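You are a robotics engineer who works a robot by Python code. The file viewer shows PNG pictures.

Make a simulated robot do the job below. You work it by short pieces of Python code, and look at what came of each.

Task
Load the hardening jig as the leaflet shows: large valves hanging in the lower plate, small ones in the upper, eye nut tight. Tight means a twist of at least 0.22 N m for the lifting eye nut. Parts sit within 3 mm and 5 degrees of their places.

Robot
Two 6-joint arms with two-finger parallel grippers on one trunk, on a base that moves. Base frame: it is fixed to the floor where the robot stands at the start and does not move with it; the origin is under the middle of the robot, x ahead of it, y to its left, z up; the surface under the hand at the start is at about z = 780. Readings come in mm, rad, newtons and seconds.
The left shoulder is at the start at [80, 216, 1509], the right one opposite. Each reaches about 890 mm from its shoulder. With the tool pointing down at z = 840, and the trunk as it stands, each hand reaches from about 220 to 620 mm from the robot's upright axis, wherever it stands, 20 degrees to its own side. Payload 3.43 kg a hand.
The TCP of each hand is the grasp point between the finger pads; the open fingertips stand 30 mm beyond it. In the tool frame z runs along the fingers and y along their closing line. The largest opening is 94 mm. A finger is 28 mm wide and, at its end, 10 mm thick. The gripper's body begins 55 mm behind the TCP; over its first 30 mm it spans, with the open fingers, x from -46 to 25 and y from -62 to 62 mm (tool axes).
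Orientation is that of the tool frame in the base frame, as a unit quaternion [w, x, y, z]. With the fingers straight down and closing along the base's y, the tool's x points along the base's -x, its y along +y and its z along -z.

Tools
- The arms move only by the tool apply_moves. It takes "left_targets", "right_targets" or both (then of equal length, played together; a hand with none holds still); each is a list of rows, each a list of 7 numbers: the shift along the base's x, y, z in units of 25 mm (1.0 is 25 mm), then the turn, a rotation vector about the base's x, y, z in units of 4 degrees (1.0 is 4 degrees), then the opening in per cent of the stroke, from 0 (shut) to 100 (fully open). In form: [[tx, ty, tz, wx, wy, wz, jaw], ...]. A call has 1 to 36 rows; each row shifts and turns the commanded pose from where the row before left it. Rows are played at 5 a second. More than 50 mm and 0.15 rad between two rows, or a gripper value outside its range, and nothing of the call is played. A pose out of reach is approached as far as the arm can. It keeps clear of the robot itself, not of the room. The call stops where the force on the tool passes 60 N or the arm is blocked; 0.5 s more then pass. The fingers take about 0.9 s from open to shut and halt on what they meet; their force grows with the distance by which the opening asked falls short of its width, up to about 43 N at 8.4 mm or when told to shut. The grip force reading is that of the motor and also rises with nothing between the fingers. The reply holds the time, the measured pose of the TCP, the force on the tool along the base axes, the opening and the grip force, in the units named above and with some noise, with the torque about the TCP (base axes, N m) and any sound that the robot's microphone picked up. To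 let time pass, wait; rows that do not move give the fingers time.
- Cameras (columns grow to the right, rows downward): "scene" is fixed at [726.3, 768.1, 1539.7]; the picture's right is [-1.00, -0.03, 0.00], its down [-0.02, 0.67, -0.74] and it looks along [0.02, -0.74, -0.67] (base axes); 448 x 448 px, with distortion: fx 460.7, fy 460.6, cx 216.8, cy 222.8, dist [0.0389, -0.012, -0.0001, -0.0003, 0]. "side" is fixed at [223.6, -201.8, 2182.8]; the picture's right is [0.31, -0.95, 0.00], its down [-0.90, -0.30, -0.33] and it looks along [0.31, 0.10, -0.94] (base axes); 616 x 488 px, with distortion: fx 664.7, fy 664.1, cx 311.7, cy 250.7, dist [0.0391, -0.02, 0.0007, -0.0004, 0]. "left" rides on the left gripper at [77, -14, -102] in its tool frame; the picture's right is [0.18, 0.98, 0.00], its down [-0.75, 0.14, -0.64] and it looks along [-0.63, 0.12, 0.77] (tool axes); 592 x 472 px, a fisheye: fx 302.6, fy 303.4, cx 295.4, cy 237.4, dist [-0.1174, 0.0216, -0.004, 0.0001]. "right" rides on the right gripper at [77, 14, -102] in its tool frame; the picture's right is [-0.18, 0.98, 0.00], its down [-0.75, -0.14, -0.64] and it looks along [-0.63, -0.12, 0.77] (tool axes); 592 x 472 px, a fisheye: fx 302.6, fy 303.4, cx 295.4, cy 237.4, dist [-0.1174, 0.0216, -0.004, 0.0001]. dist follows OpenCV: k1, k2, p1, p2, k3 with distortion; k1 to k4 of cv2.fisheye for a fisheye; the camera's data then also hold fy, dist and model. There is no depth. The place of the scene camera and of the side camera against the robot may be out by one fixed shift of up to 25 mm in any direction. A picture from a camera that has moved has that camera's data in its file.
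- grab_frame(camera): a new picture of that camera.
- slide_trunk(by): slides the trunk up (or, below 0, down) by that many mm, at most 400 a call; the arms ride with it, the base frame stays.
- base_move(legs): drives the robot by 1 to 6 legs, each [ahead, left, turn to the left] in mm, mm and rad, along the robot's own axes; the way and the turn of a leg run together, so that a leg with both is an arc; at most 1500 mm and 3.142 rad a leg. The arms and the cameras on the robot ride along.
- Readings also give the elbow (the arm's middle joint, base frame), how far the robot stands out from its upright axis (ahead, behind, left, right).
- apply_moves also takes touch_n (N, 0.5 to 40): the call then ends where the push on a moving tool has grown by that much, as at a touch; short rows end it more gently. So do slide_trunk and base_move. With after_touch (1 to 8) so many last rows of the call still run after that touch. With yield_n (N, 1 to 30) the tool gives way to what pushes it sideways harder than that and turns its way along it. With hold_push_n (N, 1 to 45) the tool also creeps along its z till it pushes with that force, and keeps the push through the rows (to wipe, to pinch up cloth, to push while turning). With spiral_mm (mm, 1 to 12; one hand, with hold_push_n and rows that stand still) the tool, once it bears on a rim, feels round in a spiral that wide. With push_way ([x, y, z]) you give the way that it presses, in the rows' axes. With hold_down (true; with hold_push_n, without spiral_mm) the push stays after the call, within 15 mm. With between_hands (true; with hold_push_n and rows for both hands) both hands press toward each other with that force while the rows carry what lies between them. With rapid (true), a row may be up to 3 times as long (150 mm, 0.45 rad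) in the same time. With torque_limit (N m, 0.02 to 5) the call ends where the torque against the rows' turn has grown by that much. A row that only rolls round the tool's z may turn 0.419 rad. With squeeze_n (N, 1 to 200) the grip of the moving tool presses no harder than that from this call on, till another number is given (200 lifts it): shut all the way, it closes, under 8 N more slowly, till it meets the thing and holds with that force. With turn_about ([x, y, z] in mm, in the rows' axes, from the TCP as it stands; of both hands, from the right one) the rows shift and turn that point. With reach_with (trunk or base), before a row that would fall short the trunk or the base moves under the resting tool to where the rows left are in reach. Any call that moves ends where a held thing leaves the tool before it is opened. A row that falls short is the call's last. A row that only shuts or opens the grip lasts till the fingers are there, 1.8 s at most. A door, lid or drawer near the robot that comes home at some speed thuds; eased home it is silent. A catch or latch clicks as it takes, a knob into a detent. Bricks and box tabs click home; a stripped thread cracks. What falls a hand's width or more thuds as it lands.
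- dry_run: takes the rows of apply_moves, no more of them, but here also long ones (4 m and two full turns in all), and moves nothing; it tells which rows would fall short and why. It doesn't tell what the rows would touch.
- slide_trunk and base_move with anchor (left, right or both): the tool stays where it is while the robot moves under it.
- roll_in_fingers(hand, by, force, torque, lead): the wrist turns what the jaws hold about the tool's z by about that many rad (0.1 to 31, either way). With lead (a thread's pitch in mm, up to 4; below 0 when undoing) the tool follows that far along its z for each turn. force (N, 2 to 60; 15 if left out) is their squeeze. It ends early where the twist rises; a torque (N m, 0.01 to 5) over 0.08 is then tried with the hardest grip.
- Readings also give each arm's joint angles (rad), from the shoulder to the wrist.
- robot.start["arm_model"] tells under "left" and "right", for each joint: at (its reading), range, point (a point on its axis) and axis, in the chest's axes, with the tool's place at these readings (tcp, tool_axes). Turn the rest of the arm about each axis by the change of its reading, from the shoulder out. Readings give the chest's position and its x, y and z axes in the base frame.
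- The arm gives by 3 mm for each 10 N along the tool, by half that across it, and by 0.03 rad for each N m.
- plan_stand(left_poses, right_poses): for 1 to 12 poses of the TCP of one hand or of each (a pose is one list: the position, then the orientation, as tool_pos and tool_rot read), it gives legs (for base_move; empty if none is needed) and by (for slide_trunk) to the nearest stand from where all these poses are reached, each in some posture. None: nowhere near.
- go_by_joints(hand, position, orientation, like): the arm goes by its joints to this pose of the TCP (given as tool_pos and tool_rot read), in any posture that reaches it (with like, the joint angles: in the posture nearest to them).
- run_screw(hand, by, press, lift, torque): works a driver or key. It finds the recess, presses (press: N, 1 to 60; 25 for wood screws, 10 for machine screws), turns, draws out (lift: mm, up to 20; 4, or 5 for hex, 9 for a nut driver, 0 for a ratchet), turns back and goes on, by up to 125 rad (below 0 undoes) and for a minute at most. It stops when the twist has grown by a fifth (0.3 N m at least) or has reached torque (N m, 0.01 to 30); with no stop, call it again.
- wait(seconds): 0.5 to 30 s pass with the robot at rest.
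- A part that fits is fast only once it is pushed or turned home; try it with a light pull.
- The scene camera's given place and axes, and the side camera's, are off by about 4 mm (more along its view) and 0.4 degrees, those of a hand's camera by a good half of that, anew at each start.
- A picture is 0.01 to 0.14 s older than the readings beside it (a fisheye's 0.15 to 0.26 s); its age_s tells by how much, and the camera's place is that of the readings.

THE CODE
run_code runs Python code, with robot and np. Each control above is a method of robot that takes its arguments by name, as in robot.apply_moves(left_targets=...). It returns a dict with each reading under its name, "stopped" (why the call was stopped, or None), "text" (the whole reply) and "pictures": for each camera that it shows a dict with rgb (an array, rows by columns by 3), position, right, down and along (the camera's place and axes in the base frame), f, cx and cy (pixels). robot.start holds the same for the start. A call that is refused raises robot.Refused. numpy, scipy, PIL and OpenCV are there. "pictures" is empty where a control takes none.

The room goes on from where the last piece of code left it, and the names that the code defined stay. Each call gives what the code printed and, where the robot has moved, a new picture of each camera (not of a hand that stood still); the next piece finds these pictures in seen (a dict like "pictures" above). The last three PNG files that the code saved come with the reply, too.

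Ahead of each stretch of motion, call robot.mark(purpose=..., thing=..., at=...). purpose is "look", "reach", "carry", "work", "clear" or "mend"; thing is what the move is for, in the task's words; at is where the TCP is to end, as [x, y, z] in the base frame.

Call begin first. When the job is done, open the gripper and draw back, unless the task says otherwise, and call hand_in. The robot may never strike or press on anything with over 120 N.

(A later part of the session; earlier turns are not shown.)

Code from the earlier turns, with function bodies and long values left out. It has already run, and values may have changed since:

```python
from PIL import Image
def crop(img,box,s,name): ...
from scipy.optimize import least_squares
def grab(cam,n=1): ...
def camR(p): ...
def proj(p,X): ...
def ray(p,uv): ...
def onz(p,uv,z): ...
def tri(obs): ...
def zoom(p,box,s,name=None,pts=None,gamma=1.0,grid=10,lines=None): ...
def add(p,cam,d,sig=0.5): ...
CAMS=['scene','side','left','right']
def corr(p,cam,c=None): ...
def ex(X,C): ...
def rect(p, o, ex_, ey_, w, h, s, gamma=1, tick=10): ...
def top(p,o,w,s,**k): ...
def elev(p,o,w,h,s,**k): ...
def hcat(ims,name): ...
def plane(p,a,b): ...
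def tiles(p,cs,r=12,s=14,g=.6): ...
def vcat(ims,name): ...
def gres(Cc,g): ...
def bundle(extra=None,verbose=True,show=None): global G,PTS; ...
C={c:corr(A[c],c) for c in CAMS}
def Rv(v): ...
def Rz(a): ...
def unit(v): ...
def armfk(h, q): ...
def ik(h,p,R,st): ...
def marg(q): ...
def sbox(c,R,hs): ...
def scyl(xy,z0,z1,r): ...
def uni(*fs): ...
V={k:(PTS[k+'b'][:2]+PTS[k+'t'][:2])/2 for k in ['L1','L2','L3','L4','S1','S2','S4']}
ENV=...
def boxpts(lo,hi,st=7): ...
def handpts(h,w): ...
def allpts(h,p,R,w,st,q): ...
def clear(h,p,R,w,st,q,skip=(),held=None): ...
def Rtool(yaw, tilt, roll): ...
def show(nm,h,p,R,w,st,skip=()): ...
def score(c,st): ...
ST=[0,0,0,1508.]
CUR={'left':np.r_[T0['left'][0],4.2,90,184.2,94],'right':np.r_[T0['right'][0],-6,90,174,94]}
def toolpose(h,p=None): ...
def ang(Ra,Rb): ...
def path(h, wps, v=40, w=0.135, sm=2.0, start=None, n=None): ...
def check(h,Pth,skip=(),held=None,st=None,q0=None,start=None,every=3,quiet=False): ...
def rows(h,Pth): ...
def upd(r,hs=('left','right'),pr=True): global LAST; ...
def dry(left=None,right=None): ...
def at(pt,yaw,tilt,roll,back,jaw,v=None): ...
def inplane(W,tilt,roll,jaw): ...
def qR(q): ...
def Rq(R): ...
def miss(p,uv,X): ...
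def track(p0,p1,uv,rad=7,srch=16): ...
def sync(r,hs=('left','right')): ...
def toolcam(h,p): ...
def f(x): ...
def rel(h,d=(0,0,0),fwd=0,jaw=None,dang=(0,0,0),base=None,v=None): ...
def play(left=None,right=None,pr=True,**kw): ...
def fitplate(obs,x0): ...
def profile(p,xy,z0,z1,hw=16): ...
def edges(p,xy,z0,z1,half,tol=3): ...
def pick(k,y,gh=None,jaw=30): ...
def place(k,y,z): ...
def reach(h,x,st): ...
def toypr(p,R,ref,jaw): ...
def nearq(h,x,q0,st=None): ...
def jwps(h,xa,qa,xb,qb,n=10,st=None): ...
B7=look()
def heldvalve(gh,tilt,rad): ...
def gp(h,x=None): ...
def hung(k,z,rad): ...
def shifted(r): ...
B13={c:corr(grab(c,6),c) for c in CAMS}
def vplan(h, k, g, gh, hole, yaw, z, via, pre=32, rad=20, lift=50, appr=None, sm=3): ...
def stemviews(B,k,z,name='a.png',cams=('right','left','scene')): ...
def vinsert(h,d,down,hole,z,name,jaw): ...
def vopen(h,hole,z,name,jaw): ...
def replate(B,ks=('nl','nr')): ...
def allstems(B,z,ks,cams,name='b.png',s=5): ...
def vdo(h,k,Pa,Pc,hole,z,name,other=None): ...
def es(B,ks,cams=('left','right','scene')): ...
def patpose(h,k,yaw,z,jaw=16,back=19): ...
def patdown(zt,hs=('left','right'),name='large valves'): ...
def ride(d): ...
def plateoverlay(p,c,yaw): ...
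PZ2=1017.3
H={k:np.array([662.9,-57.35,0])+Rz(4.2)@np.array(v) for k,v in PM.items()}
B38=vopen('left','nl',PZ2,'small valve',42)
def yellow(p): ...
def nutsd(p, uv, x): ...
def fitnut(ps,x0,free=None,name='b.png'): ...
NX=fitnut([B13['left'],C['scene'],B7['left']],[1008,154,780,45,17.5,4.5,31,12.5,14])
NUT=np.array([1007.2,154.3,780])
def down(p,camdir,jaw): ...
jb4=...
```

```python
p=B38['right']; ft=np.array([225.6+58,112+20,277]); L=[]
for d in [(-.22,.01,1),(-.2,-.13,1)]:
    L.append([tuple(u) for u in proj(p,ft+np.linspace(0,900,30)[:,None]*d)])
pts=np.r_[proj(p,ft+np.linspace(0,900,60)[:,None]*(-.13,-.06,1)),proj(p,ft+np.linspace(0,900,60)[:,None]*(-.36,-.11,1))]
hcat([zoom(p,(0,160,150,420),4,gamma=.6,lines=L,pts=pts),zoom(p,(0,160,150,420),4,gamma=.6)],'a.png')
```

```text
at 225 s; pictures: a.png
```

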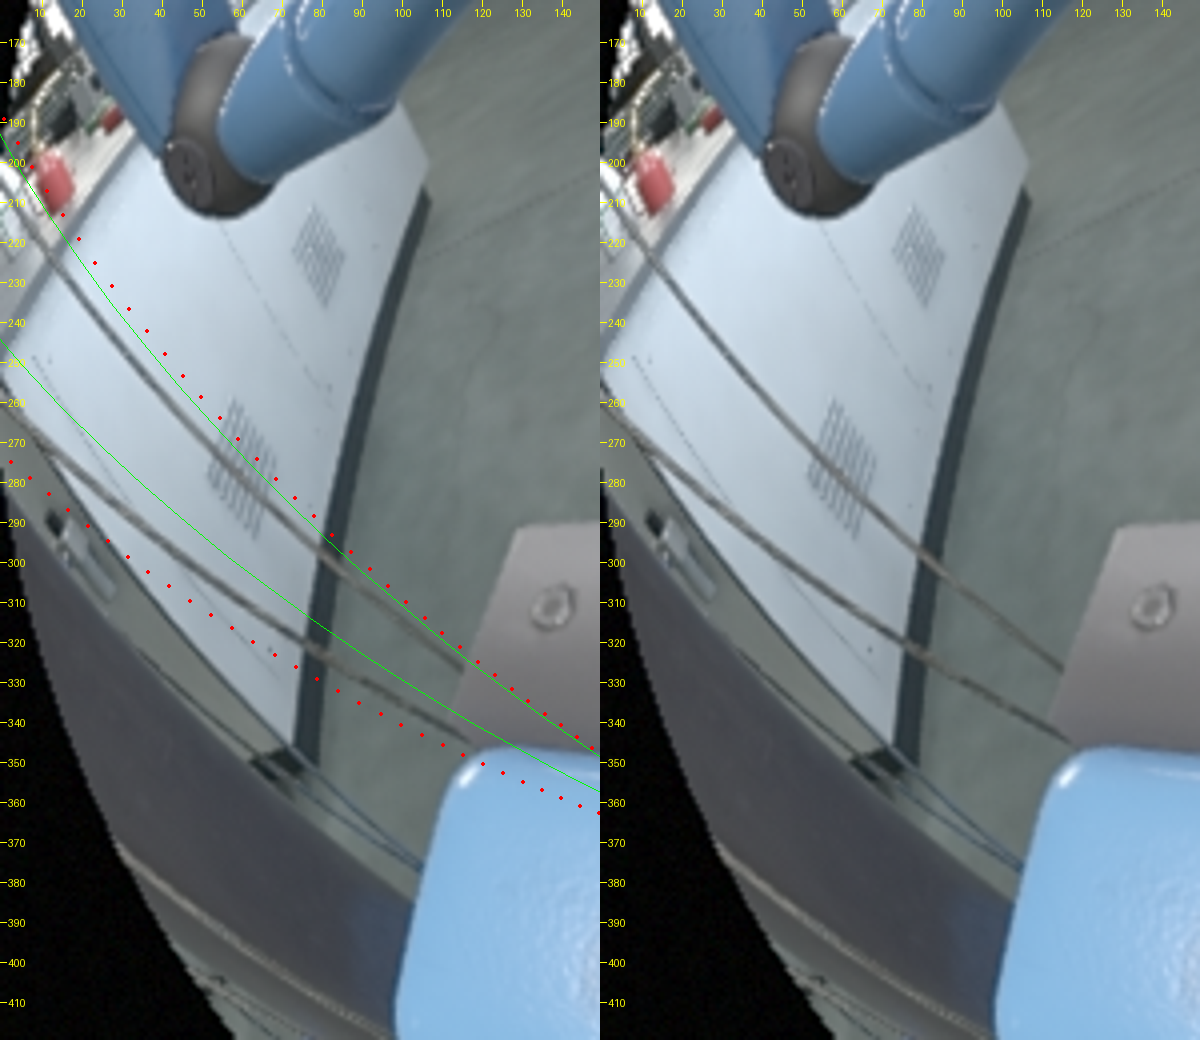

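```python
D4=np.array([242,0,-35.]); ST4=(ST[0]+242,ST[1],0,ST[3]-35)
gS3=np.array(pick('S3',16,jaw=28)); parkR=rel('right',-D4+[0,0,25],-60,base=gS3)
wl=patpose('left','nl',-72,1052,jaw=30,back=70)
PL=path('left',[rel('left',(0,0,8),-22),wl],v=10); ql=check('left',PL,quiet=True)
PR=path('right',[parkR],v=35); qr=check('right',PR,quiet=True); dry(PL); dry(right=PR)
for t in np.linspace(0,1,5):
    st=(ST[0]+242*t,ST[1],0,ST[3]-35); q=nearq('left',wl,ql,st)
    print(q,clear('left',wl[:3],Rtool(*wl[3:6]),30,st,q)[:2],clear('right',parkR[:3]+[242*t,0,-35],Rtool(*parkR[3:6]),30,st,qr)[:3])
print(reach('left',wl,ST4),reach('left',patpose('left','nl',-72,1042),ST4),reach('left',patpose('left','fl',-62,1042),ST4))
```

```text
left 8 rows; joint margin 0.7 max dq 0.08 closest [(5, 'u_nl', 'fing', 0), (7, 'A', 'fing', 0), (22, 'u_fl', 'fing', 0), (26, 'post', 'fing', 0), (71, 'B', 'cam', 0)]
right 10 rows; joint margin 0.31 max dq 0.1 closest [(52, 'A', 'fing', 0), (71, 'table', 'box', 9), (75, 'v_nr', 'fing', 0), (76, 'B', 'fing', 0), (99, 'v_fr', 'fing', 0)]
every row is in reach
every row is in reach
[ 0.    0.2   1.91  1.41 -1.3  -1.01] [(25, 'A', 'fing'), (30, 'u_nl', 'fing')] [(36, 'table', 'box'), (176, 'leaf', 'fing'), (223, 'jig', 'fing')]
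[ 0.    0.05  2.1   1.4  -1.31 -0.97] [(25, 'A', 'fing'), (30, 'u_nl', 'fing')] [(36, 'table', 'box'), (123, 'leaf', 'fing'), (214, 'S3', 'fing')]
[ 0.   -0.11  2.28  1.39 -1.31 -0.95] [(25, 'A', 'fing'), (30, 'u_nl', 'fing')] [(36, 'table', 'box'), (77, 'leaf', 'fing'), (156, 'S3', 'fing')]
[ 0.   -0.29  2.43  1.4  -1.31 -0.97] [(25, 'A', 'fing'), (30, 'u_nl', 'fing')] [(36, 'table', 'box'), (47, 'leaf', 'fing'), (98, 'S3', 'fing')]
[ 0.   -0.49  2.56  1.42 -1.3  -1.04] [(25, 'A', 'fing'), (30, 'u_nl', 'fing')] [(36, 'table', 'box'), (42, 'S3', 'fing'), (51, 'leaf', 'fing')]
ok ok ok
at 225 s; pictures: scene, side
```

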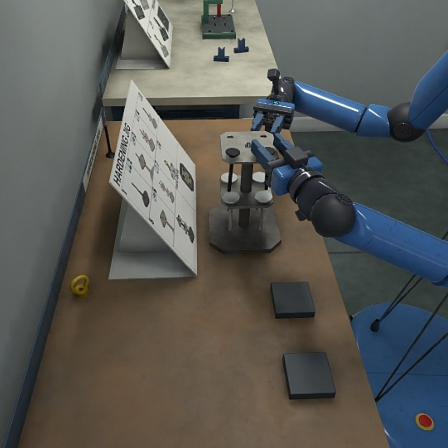

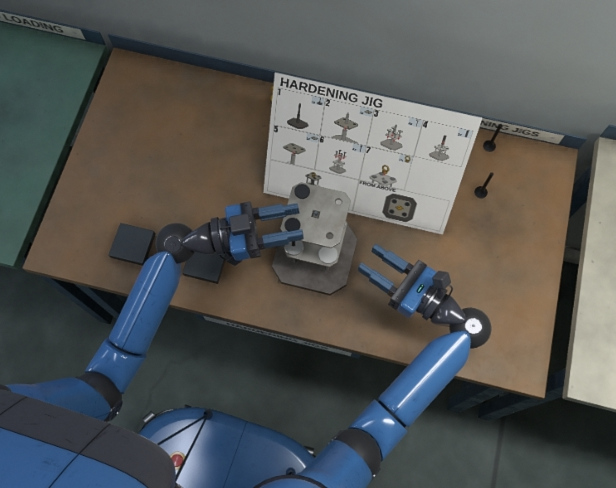

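```python
wl=patpose('left','fl',-75,1052,jaw=30,back=80)
PL=path('left',[rel('left',(0,0,12),-25),wl],v=12); ql=check('left',PL,quiet=True); print(nearq('left',wl,ql,ST4))
robot.mark(purpose='clear',thing='small valve',at=wl[:3].tolist())
r=play(PL,PR,pr=False)
robot.mark(purpose='reach',thing='small valve',at=gS3[:3].tolist())
r=robot.slide_trunk(by=-35,anchor='left'); print(r['stopped'],r['left_tool_pos'],r['chest position'])
r=robot.base_move(legs=[[242,0,0]],anchor='left'); print(r['stopped'],[l for l in r['text'].splitlines() if not l.startswith(('left_','right_'))])
r=robot.wait(seconds=.5); shifted(r); print(ST,CUR)
B39={c:corr(grab(c,6),c) for c in CAMS}
hcat([elev(B39['right'],np.r_[V[k],830],50,130,6,gamma=.7) for k in('S3','S4')],'a.png')
```

```text
left 12 rows; joint margin 0.65 max dq 0.06 closest [(5, 'u_nl', 'fing', 0), (7, 'A', 'fing', 0), (22, 'u_fl', 'fing', 0), (26, 'post', 'fing', 0), (72, 'B', 'cam', 0)]
[ 0.08 -0.22  2.38  1.47 -1.42 -0.97]
None [676.9, 56.7, 1052.8] [60.9, 19.4, 1268.6]
None ['clock: 233.8', 'trunk travel left (down, up): [-600.0, 240.0]', 'robot x, y, heading: [301.2, 22.9, 0.001]', 'stands out: [591.0, 382.0, 328.0, 520.0]', 'chest position: [302.0, 20.2, 1269.3]', 'chest axes: [[1.0, -0.0001, -0.0003], [0.0001, 1.0, 0.0], [0.0003, 0.0, 1.0]]']
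left cam [ 675.72   56.27 1051.61] read [676.4, 57.7, 1052.0] fk [ 676.74   56.3  1053.5 ]
right cam [ 856.54 -395.    858.5 ] read [855.0, -395.5, 856.9] fk [ 855.24 -395.02  858.49]
[301.8, 20.1, -9.999999966666667e-05, 1269.3] {'left': array([ 676.31,   56.99, 1052.28,  -75.04,    0.  ,  180.  ,   30.  ]), 'right': array([ 855.45, -395.25,  857.7 ,   15.76,    4.  ,    0.  ,   28.  ])}
at 234 s; pictures: scene, right, left, side, a.png
```

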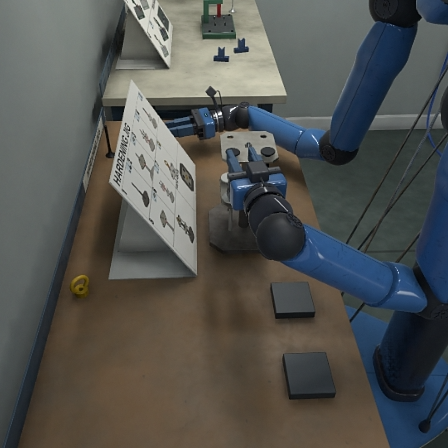

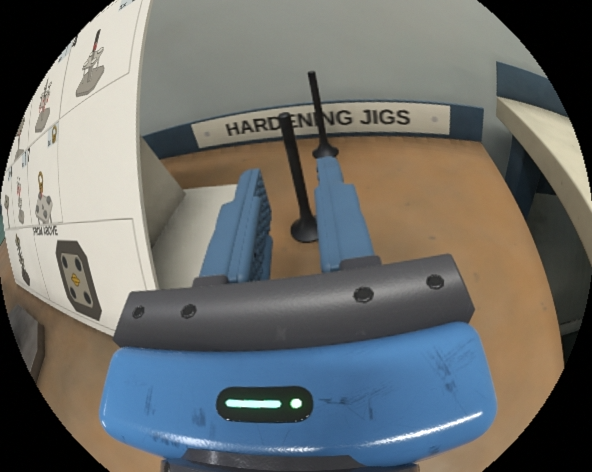

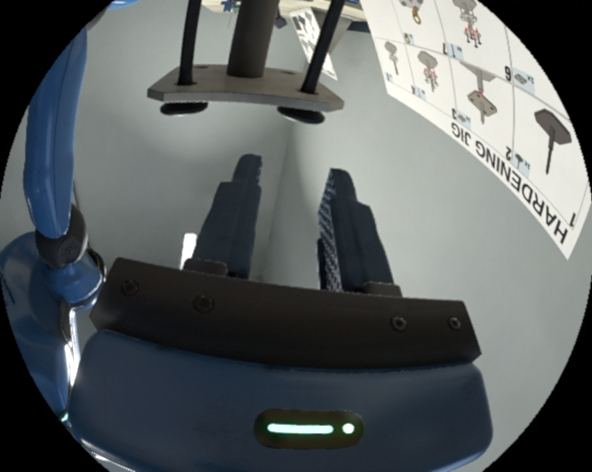

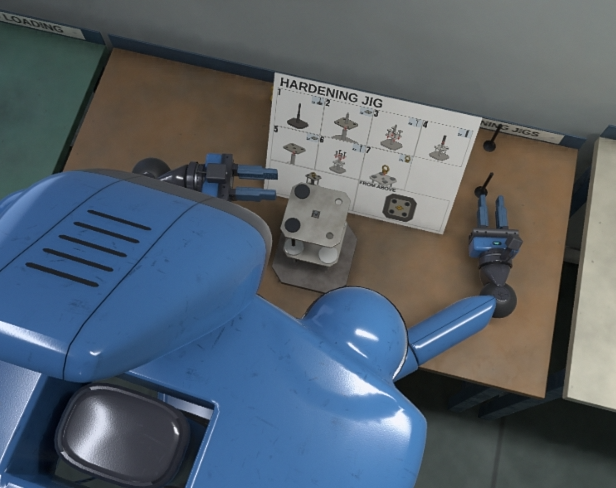

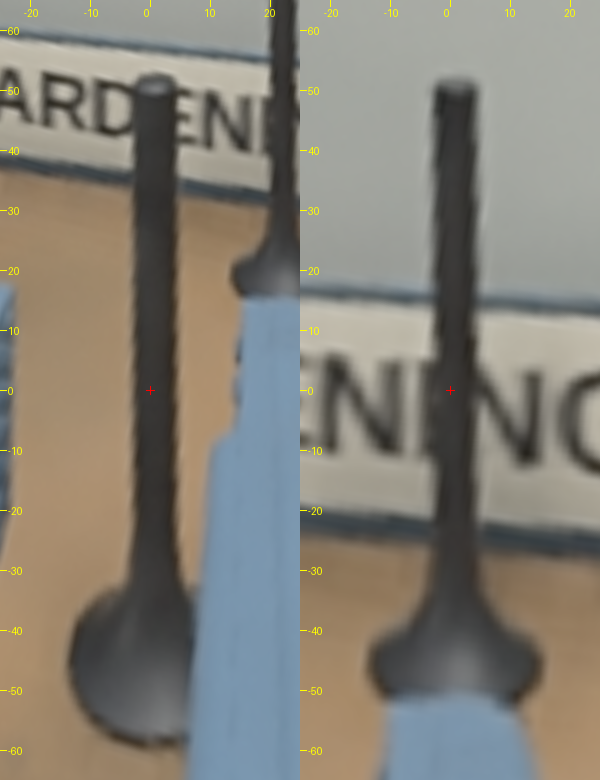

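```python
V['S3']=V['S3']+[.3,-1]; V['S4']=V['S4']+[.2,-1]
gS3=np.array(pick('S3',16,jaw=28))
Pa,Pc=vplan('right','S3',gS3,48,'fr',70,PZ2+1.5,[[750,-345,990,36,1,-70,0]],rad=15,lift=30)
dry(right=np.r_[Pa[1::2],Pc[::2],[rel('right',(0,0,-38),base=Pc[-1])]])
```

```text
right 6 rows; joint margin 0.99 max dq 0.07 closest [(7, 'table', 'box', 5), (9, 'S3', 'fing', 3), (31, 'leaf', 'body', 4), (95, 'S4', 'fing', 5), (130, 'jig', 'fore', 5)]
0 [ 905 -377  858   17    4   -3    0] [ 0.63  0.15  1.4   1.5  -0.93  1.54]
6 [ 810 -357  942   29    2  -44    0] [ 0.81  0.02  1.8   1.47 -1.33  1.06]
12 [ 738 -310 1007   42    0  -88    0] [ 0.89 -0.04  2.05  1.59 -1.62  0.48]
18 [ 710 -226 1048   56   -2 -131    0] [ 0.75 -0.09  2.22  1.68 -1.69 -0.16]
24 [ 686 -141 1084   69   -4 -172    0] [ 0.53 -0.11  2.34  1.73 -1.66 -0.77]
28 [ 696 -105 1077   70   -4 -180    0] [ 0.39 -0.14  2.34  1.65 -1.56 -0.94]
right 29 rows; joint margin 0.22 max dq 0.13 closest [(8, 'A', 'held', 28), (19, 'table', 'held', 0), (25, 'leaf', 'fing', 4), (38, 'post', 'held', 28), (53, 'u_fl', 'held', 28)]
down [(6, 'A', 'fing'), (16, 'post', 'fing'), (35, 'u_fl', 'fing'), (55, 'u_nl', 'fing'), (55, 'v_nr', 'cam')]
every row is in reach
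at 234 s; pictures: scene, side
```

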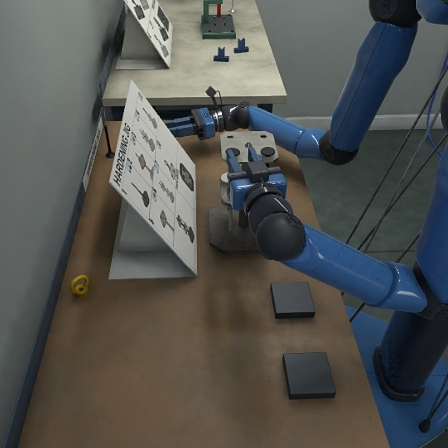

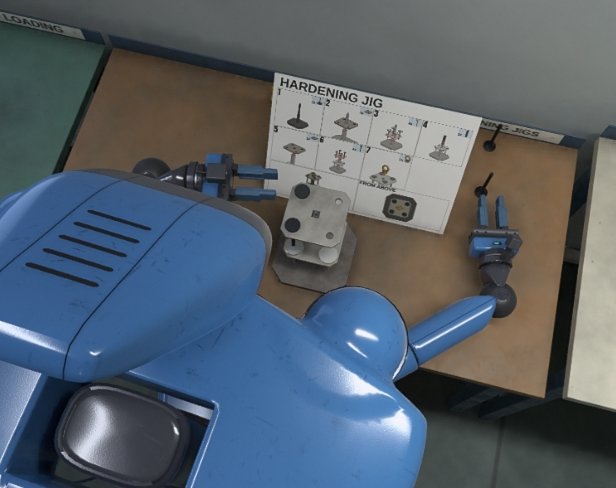

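```python
B40=vdo('right','S3',Pa,Pc,'fr',PZ2,'small valve')
es(B40,('fr',))
```

```text
grip 6.5 42.8 [-0.4, 0.4, 0.4]
None []
t 243.6 stopped: None chest [301.7, 20.2, 1269.3]
left pos [ 675.71   56.38 1051.61] err [-0.6  -0.62 -0.66] rot err deg [-0.23  0.22 -0.  ] read [676.4, 57.7, 1052.0] 
  F [0.3, -0.2, 0.4] T [0.01, -0.03, -0.01] w 32.0 gf 0.1 q [ 0.08 -0.22  2.38  1.47 -1.42 -0.97]
right pos [ 695.74 -104.1  1073.44] err [-0.58  0.58 -3.32] rot err deg [0.24 0.16 0.21] read [696.8, -104.0, 1075.8] 
  F [0.8, -0.2, -1.2] T [-0.02, 0.02, 0.01] w 6.5 gf 43.0 q [ 0.39 -0.14  2.34  1.66 -1.56 -0.94]
fr [array([-0.97, -0.25]), array([ 0.88, -0.48]), array([-1.  ,  0.01])]
at 244 s; pictures: scene, right, side, a.png
```

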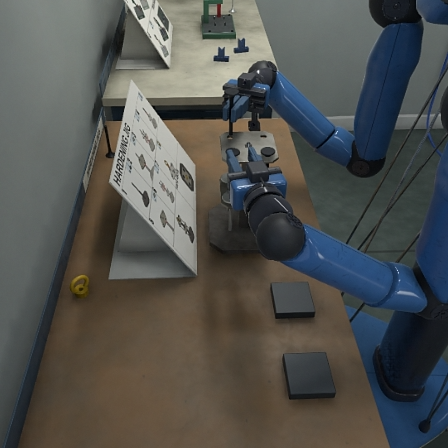

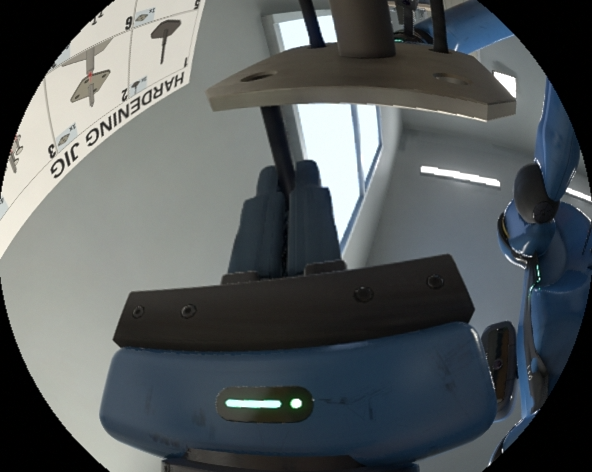

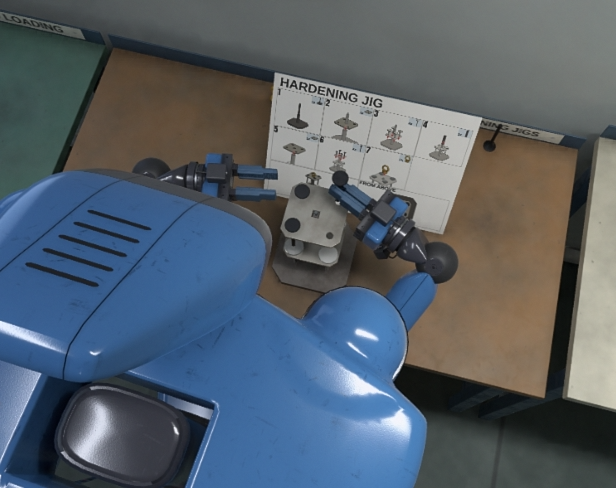

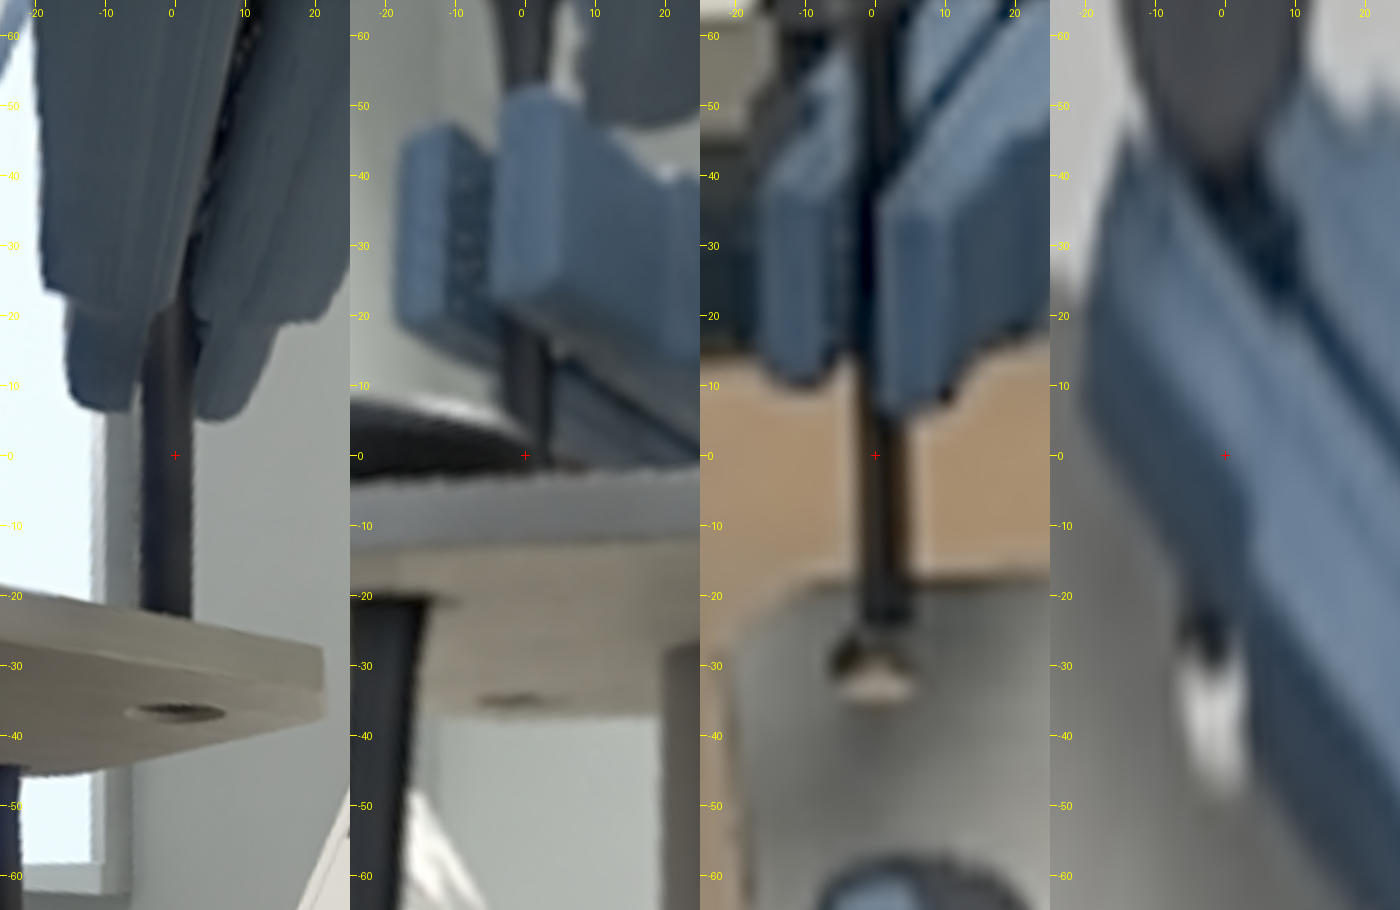

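```python
B41=vinsert('right',(1.5,0),37,'fr',PZ2,'small valve',40)
```

```text
t 245.9 stopped: None chest [301.8, 20.2, 1269.3]
right pos [ 697.22 -104.26 1036.31] err [-0.61  0.41 -3.45] rot err deg [0.34 0.25 0.19] read [697.7, -104.7, 1040.0] 
  F [0.1, 0.0, 0.4] T [-0.01, -0.01, -0.03] w 6.5 gf 43.8 q [ 0.39 -0.19  2.25  1.66 -1.57 -1.07]
  > right joints allow a turn about the tool's z of: [4.014, -1.92]
t 246.4 stopped: None chest [301.8, 20.2, 1269.3]
right pos [ 697.23 -104.36 1036.49] err [-0.59  0.32 -3.26] rot err deg [0.33 0.25 0.18] read [697.7, -104.7, 1040.1] 
  F [-0.3, 0.0, -0.5] T [-0.01, 0.02, 0.02] w 6.5 gf 42.9 q [ 0.39 -0.19  2.26  1.66 -1.57 -1.06]
at 246 s; pictures: scene, right, side, b.png
```

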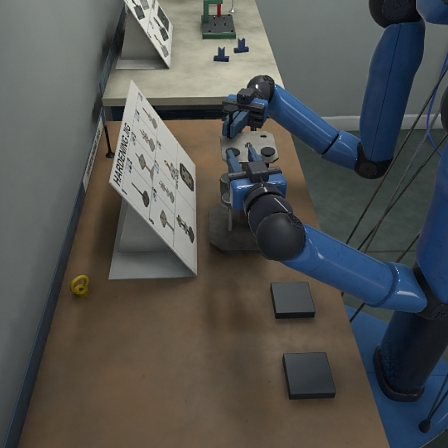

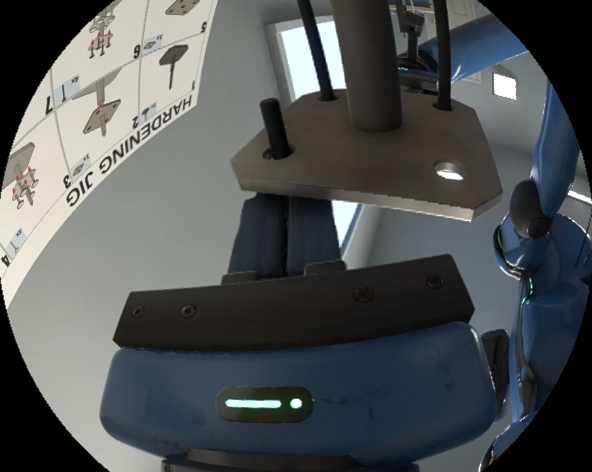

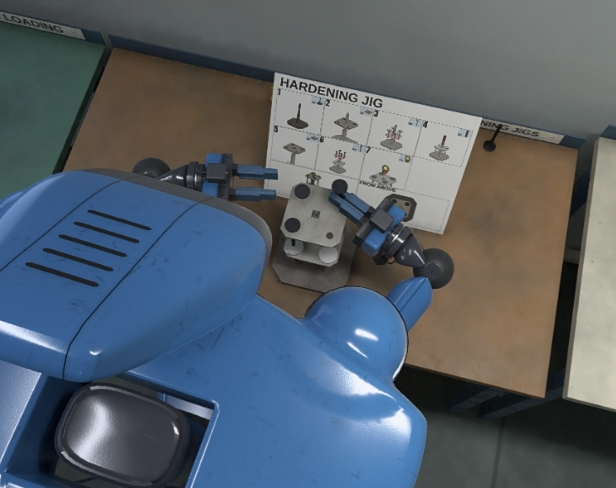

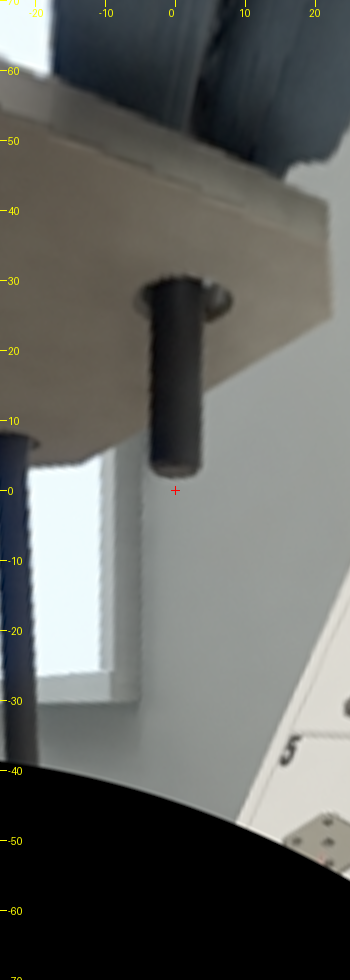

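```python
ey=Rtool(*CUR['right'][3:6])[:,1]
r=play(right=[rel('right',-1.0*ey)],pr=False)
B42=vopen('right','fr',PZ2,'small valve',42)
ENV['u_fr']=hung('fr',PZ2,15)
gS4=np.array(pick('S4',14,jaw=28))
Pa,Pc=vplan('right','S4',gS4,48,'nr',78,PZ2+1.5,[[900,-385,890,18,3,-22,0],[740,-345,975,40,1,-72,0]],rad=15,lift=25,appr=[rel('right',(0,0,12),-55,v=25),[750,-345,990,36,1,-72,30],[900,-395,880,18,3,-20,28]])
dry(right=Pa); dry(right=np.r_[Pa[2::3],Pc[::2],[rel('right',(0,0,-38),base=Pc[-1])]])
```

```text
[]
t 248.8 stopped: None chest [301.7, 20.2, 1269.3]
left pos [ 675.61   56.37 1051.62] err [-0.71 -0.62 -0.66] rot err deg [-0.23  0.21 -0.  ] read [676.3, 57.7, 1052.1] 
  F [0.4, -0.1, 0.3] T [0.0, -0.04, -0.03] w 32.0 gf 0.1 q [ 0.08 -0.22  2.38  1.47 -1.42 -0.97]
right pos [ 699.24 -103.46 1037.34] err [ 0.48  1.56 -2.41] rot err deg [0.27 0.22 0.2 ] read [698.0, -102.6, 1040.6] 
  F [-0.4, -0.4, -0.1] T [-0.01, -0.01, -0.01] w 41.4 gf 0.0 q [ 0.39 -0.18  2.25  1.65 -1.57 -1.07]
right 33 rows; joint margin 0.26 max dq 0.14 closest [(4, 'u_fr', 'fing', 0), (6, 'A', 'fing', 0), (7, 'table', 'box', 32), (9, 'S4', 'fing', 30), (16, 'post', 'fing', 0)]
0 [1015 -371  855   15    4   -3    0] [ 0.48  0.42  0.99  1.64 -0.74  1.35]
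6 [ 841 -370  921   26    2  -41    0] [ 0.77  0.07  1.67  1.47 -1.24  1.06]
12 [ 728 -326  986   44    1  -82    0] [ 0.94 -0.03  1.97  1.61 -1.7   0.51]
18 [ 677 -244 1033   60   -2 -125    0] [ 0.86 -0.1   2.18  1.76 -1.85 -0.07]
24 [ 627 -162 1080   75   -4 -167    0] [ 0.7  -0.16  2.38  1.9  -1.88 -0.64]
29 [ 627 -111 1077   78   -4 -180    0] [ 0.52 -0.23  2.42  1.81 -1.78 -0.92]
right 30 rows; joint margin 0.12 max dq 0.27 closest [(8, 'A', 'held', 29), (17, 'table', 'held', 0), (30, 'leaf', 'body', 3), (32, 'lip', 'fing', 0), (38, 'post', 'held', 29)]
down [(7, 'A', 'fing'), (24, 'post', 'fing'), (26, 'u_fr', 'fing'), (38, 'u_nl', 'fing'), (61, 'u_fl', 'fing')]
every row is in reach
every row is in reach
at 249 s; pictures: scene, right, side, a.png
```

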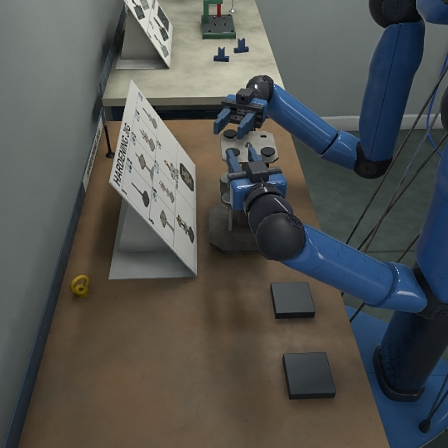

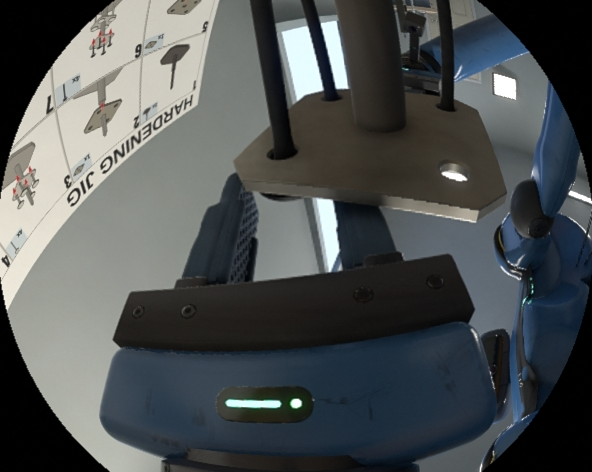

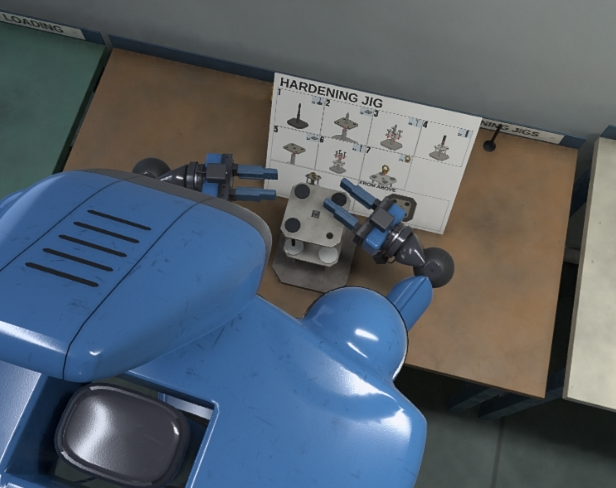

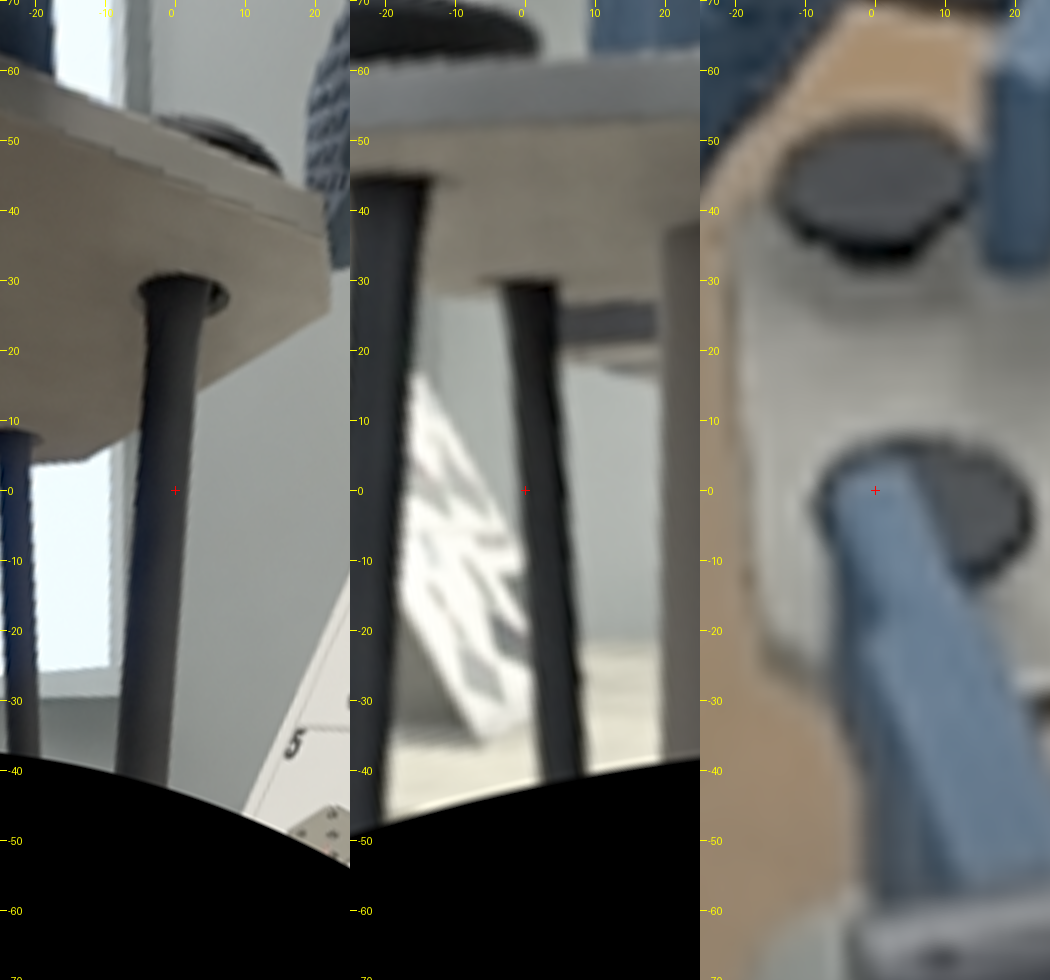

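```python
B43=vdo('right','S4',Pa,Pc,'nr',PZ2,'small valve')
es(B43,('nr',))
```

```text
grip 6.3 42.3 [-1.3, -0.6, -0.6]
None []
t 264.0 stopped: None chest [301.7, 20.2, 1269.3]
left pos [ 675.71   56.28 1051.62] err [-0.6  -0.72 -0.66] rot err deg [-0.23  0.22 -0.  ] read [676.3, 57.7, 1052.1] 
  F [0.4, 1.1, 0.0] T [0.01, -0.04, 0.01] w 32.0 gf 0.1 q [ 0.08 -0.22  2.38  1.47 -1.42 -0.97]
right pos [ 626.03 -110.78 1074.76] err [-0.49 -0.25 -2.  ] rot err deg [0.31 0.23 0.05] read [626.0, -109.3, 1078.1] 
  F [-0.2, -0.4, -0.8] T [-0.02, -0.01, 0.02] w 6.3 gf 43.0 q [ 0.52 -0.23  2.42  1.81 -1.78 -0.9 ]
nr [array([-1.  ,  0.04]), array([ 0.94, -0.35]), array([-1.  ,  0.09])]
at 264 s; pictures: scene, right, side, a.png
```

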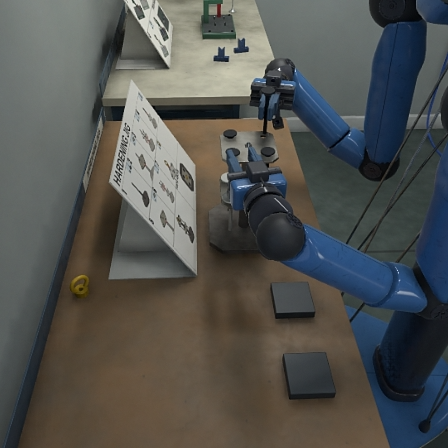

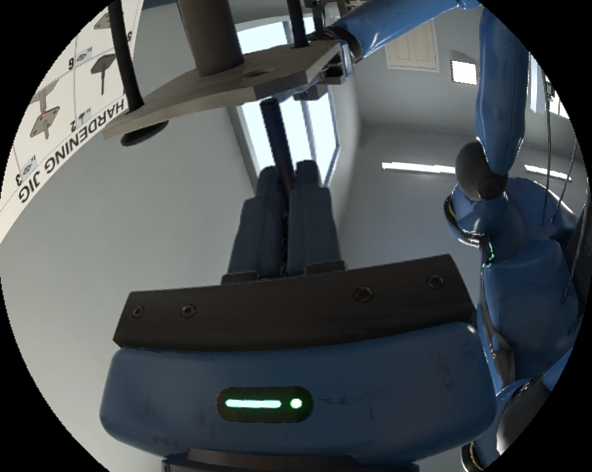

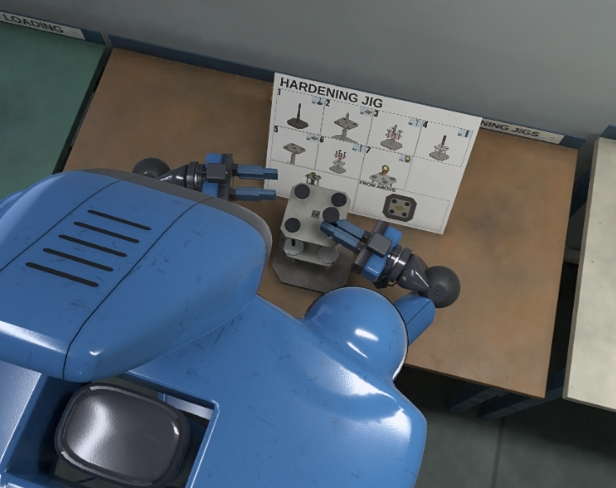

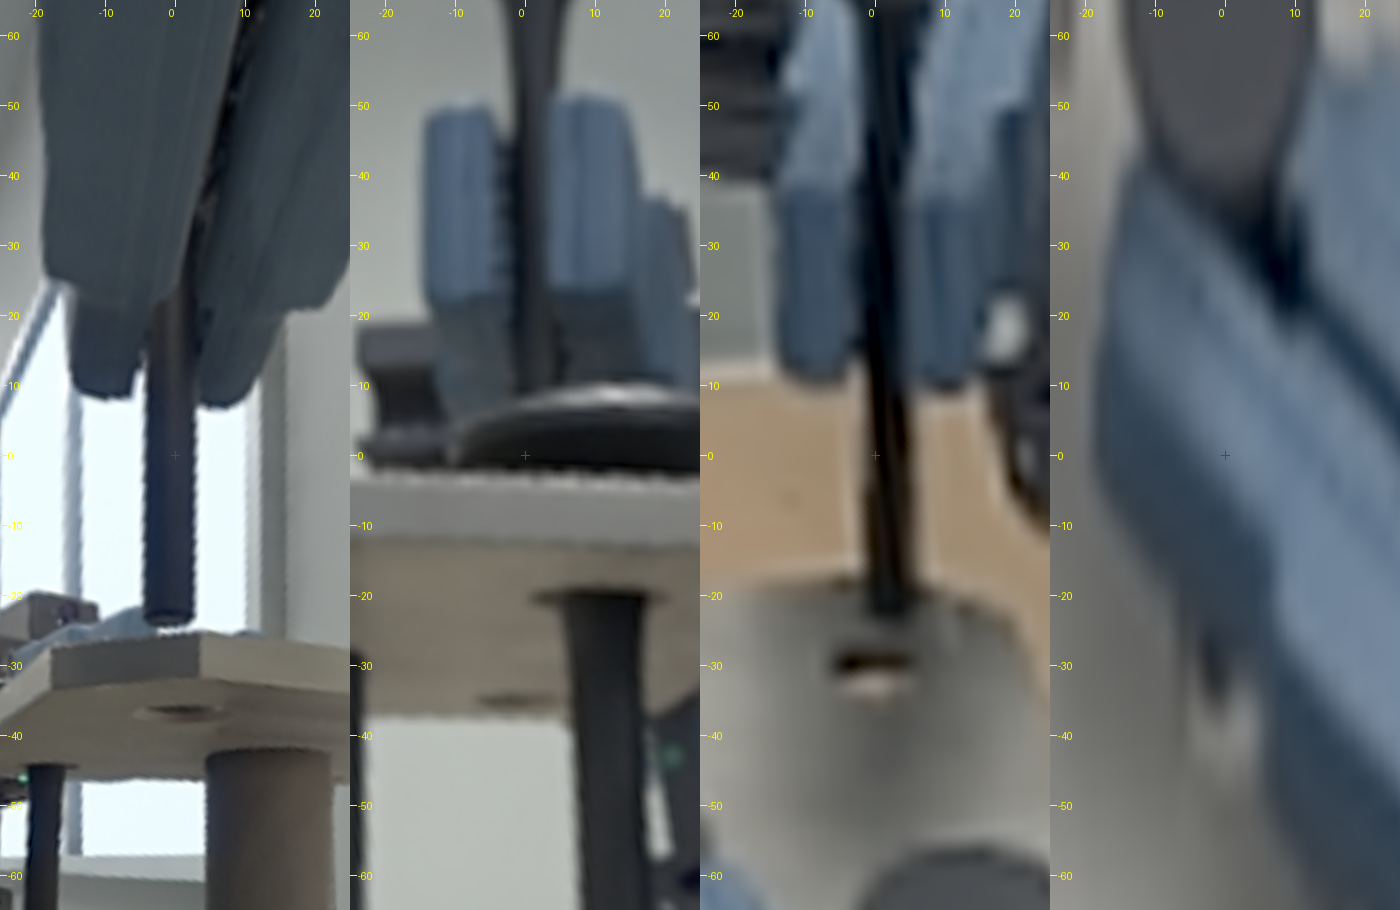

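```python
robot.mark(purpose='carry',thing='small valve',at=(CUR['right'][:3]+[2.1,.2,-38.5]).tolist())
B44=vinsert('right',(2.1,0.2),38.5,'nr',PZ2,'small valve',40)
```

```text
t 266.2 stopped: None chest [301.7, 20.2, 1269.3]
right pos [ 627.96 -110.07 1036.68] err [-0.67  0.25 -1.57] rot err deg [0.33 0.25 0.12] read [628.5, -111.5, 1038.9] 
  F [0.0, 1.2, -0.1] T [-0.01, 0.0, -0.05] w 6.3 gf 42.9 q [ 0.51 -0.28  2.33  1.78 -1.8  -1.05]
  > right joints allow a turn about the tool's z of: [4.014, -1.92]
t 266.7 stopped: None chest [301.7, 20.2, 1269.3]
right pos [ 627.89 -110.01 1036.8 ] err [-0.73  0.32 -1.46] rot err deg [0.29 0.27 0.12] read [628.4, -111.5, 1039.0] 
  F [-0.4, 0.2, -0.6] T [0.01, 0.03, 0.0] w 6.3 gf 42.5 q [ 0.51 -0.28  2.33  1.78 -1.8  -1.05]
at 267 s; pictures: scene, right, side, b.png
```

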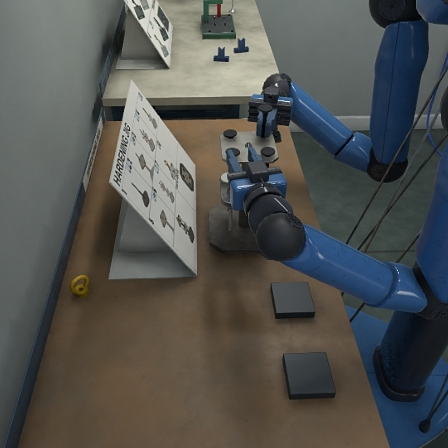

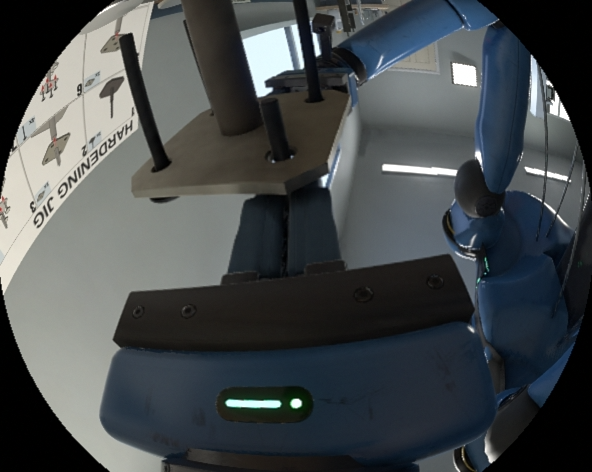

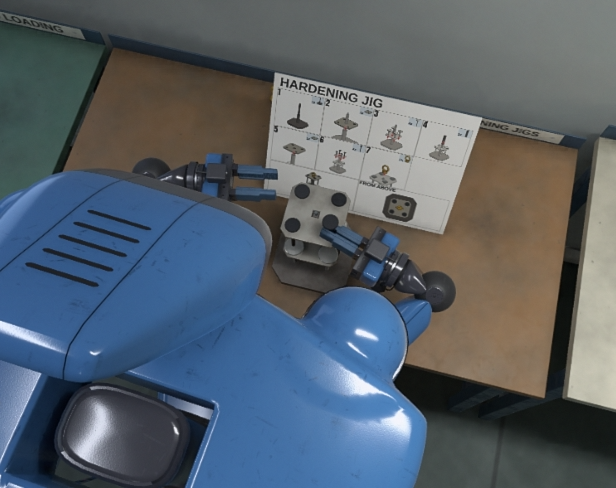

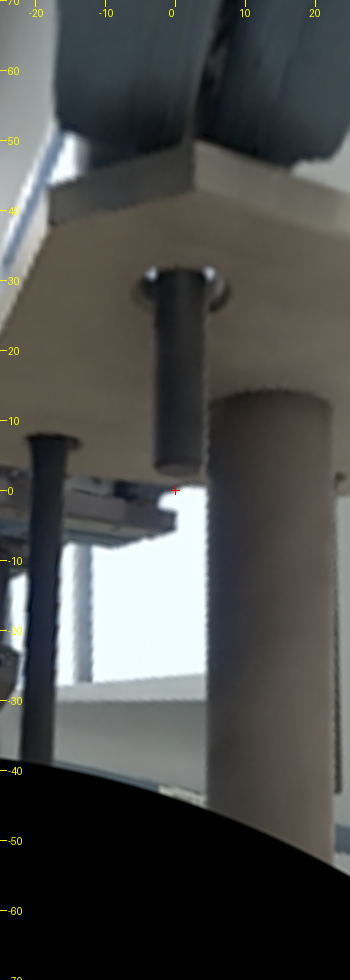

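```python
B45=vopen('right','nr',PZ2,'small valve',42); ENV['u_nr']=hung('nr',PZ2,15)
allstems(B45,PZ2,['fl','nl','fr','nr'],['left','right'],'c.png',5)
print({k:v for k,v in H.items()}, list(ENV))
```

```text
[]
t 268.4 stopped: None chest [301.7, 20.2, 1269.3]
left pos [ 675.61   56.37 1051.62] err [-0.71 -0.62 -0.66] rot err deg [-0.23  0.21 -0.  ] read [676.3, 57.7, 1052.1] 
  F [1.2, -1.1, 0.4] T [-0.05, 0.01, 0.04] w 32.0 gf 0.1 q [ 0.08 -0.22  2.38  1.47 -1.42 -0.97]
right pos [ 628.44 -110.04 1035.28] err [-0.18  0.29 -2.97] rot err deg [ 0.24 -0.16  0.13] read [628.6, -111.5, 1038.7] 
  F [0.6, 0.5, 0.1] T [-0.04, -0.01, 0.01] w 41.9 gf 0.1 q [ 0.51 -0.28  2.33  1.78 -1.8  -1.06]
{'fl': array([696.17, -18.81,   0.  ]), 'fr': array([701.44, -90.62,   0.  ]), 'nl': array([624.36, -24.08,   0.  ]), 'nr': array([629.63, -95.89,   0.  ]), 'c': array([662.9 , -57.35,   0.  ])} ['table', 'lip', 'wall', 'jig', 'post', 'nut', 'rA', 'rB', 'leaf', 'B', 'v_fr', 'v_fl', 'v_nl', 'v_nr', 'A', 'u_fl', 'u_nl', 'u_fr', 'u_nr']
at 268 s; pictures: scene, right, side, a.png, c.png
```

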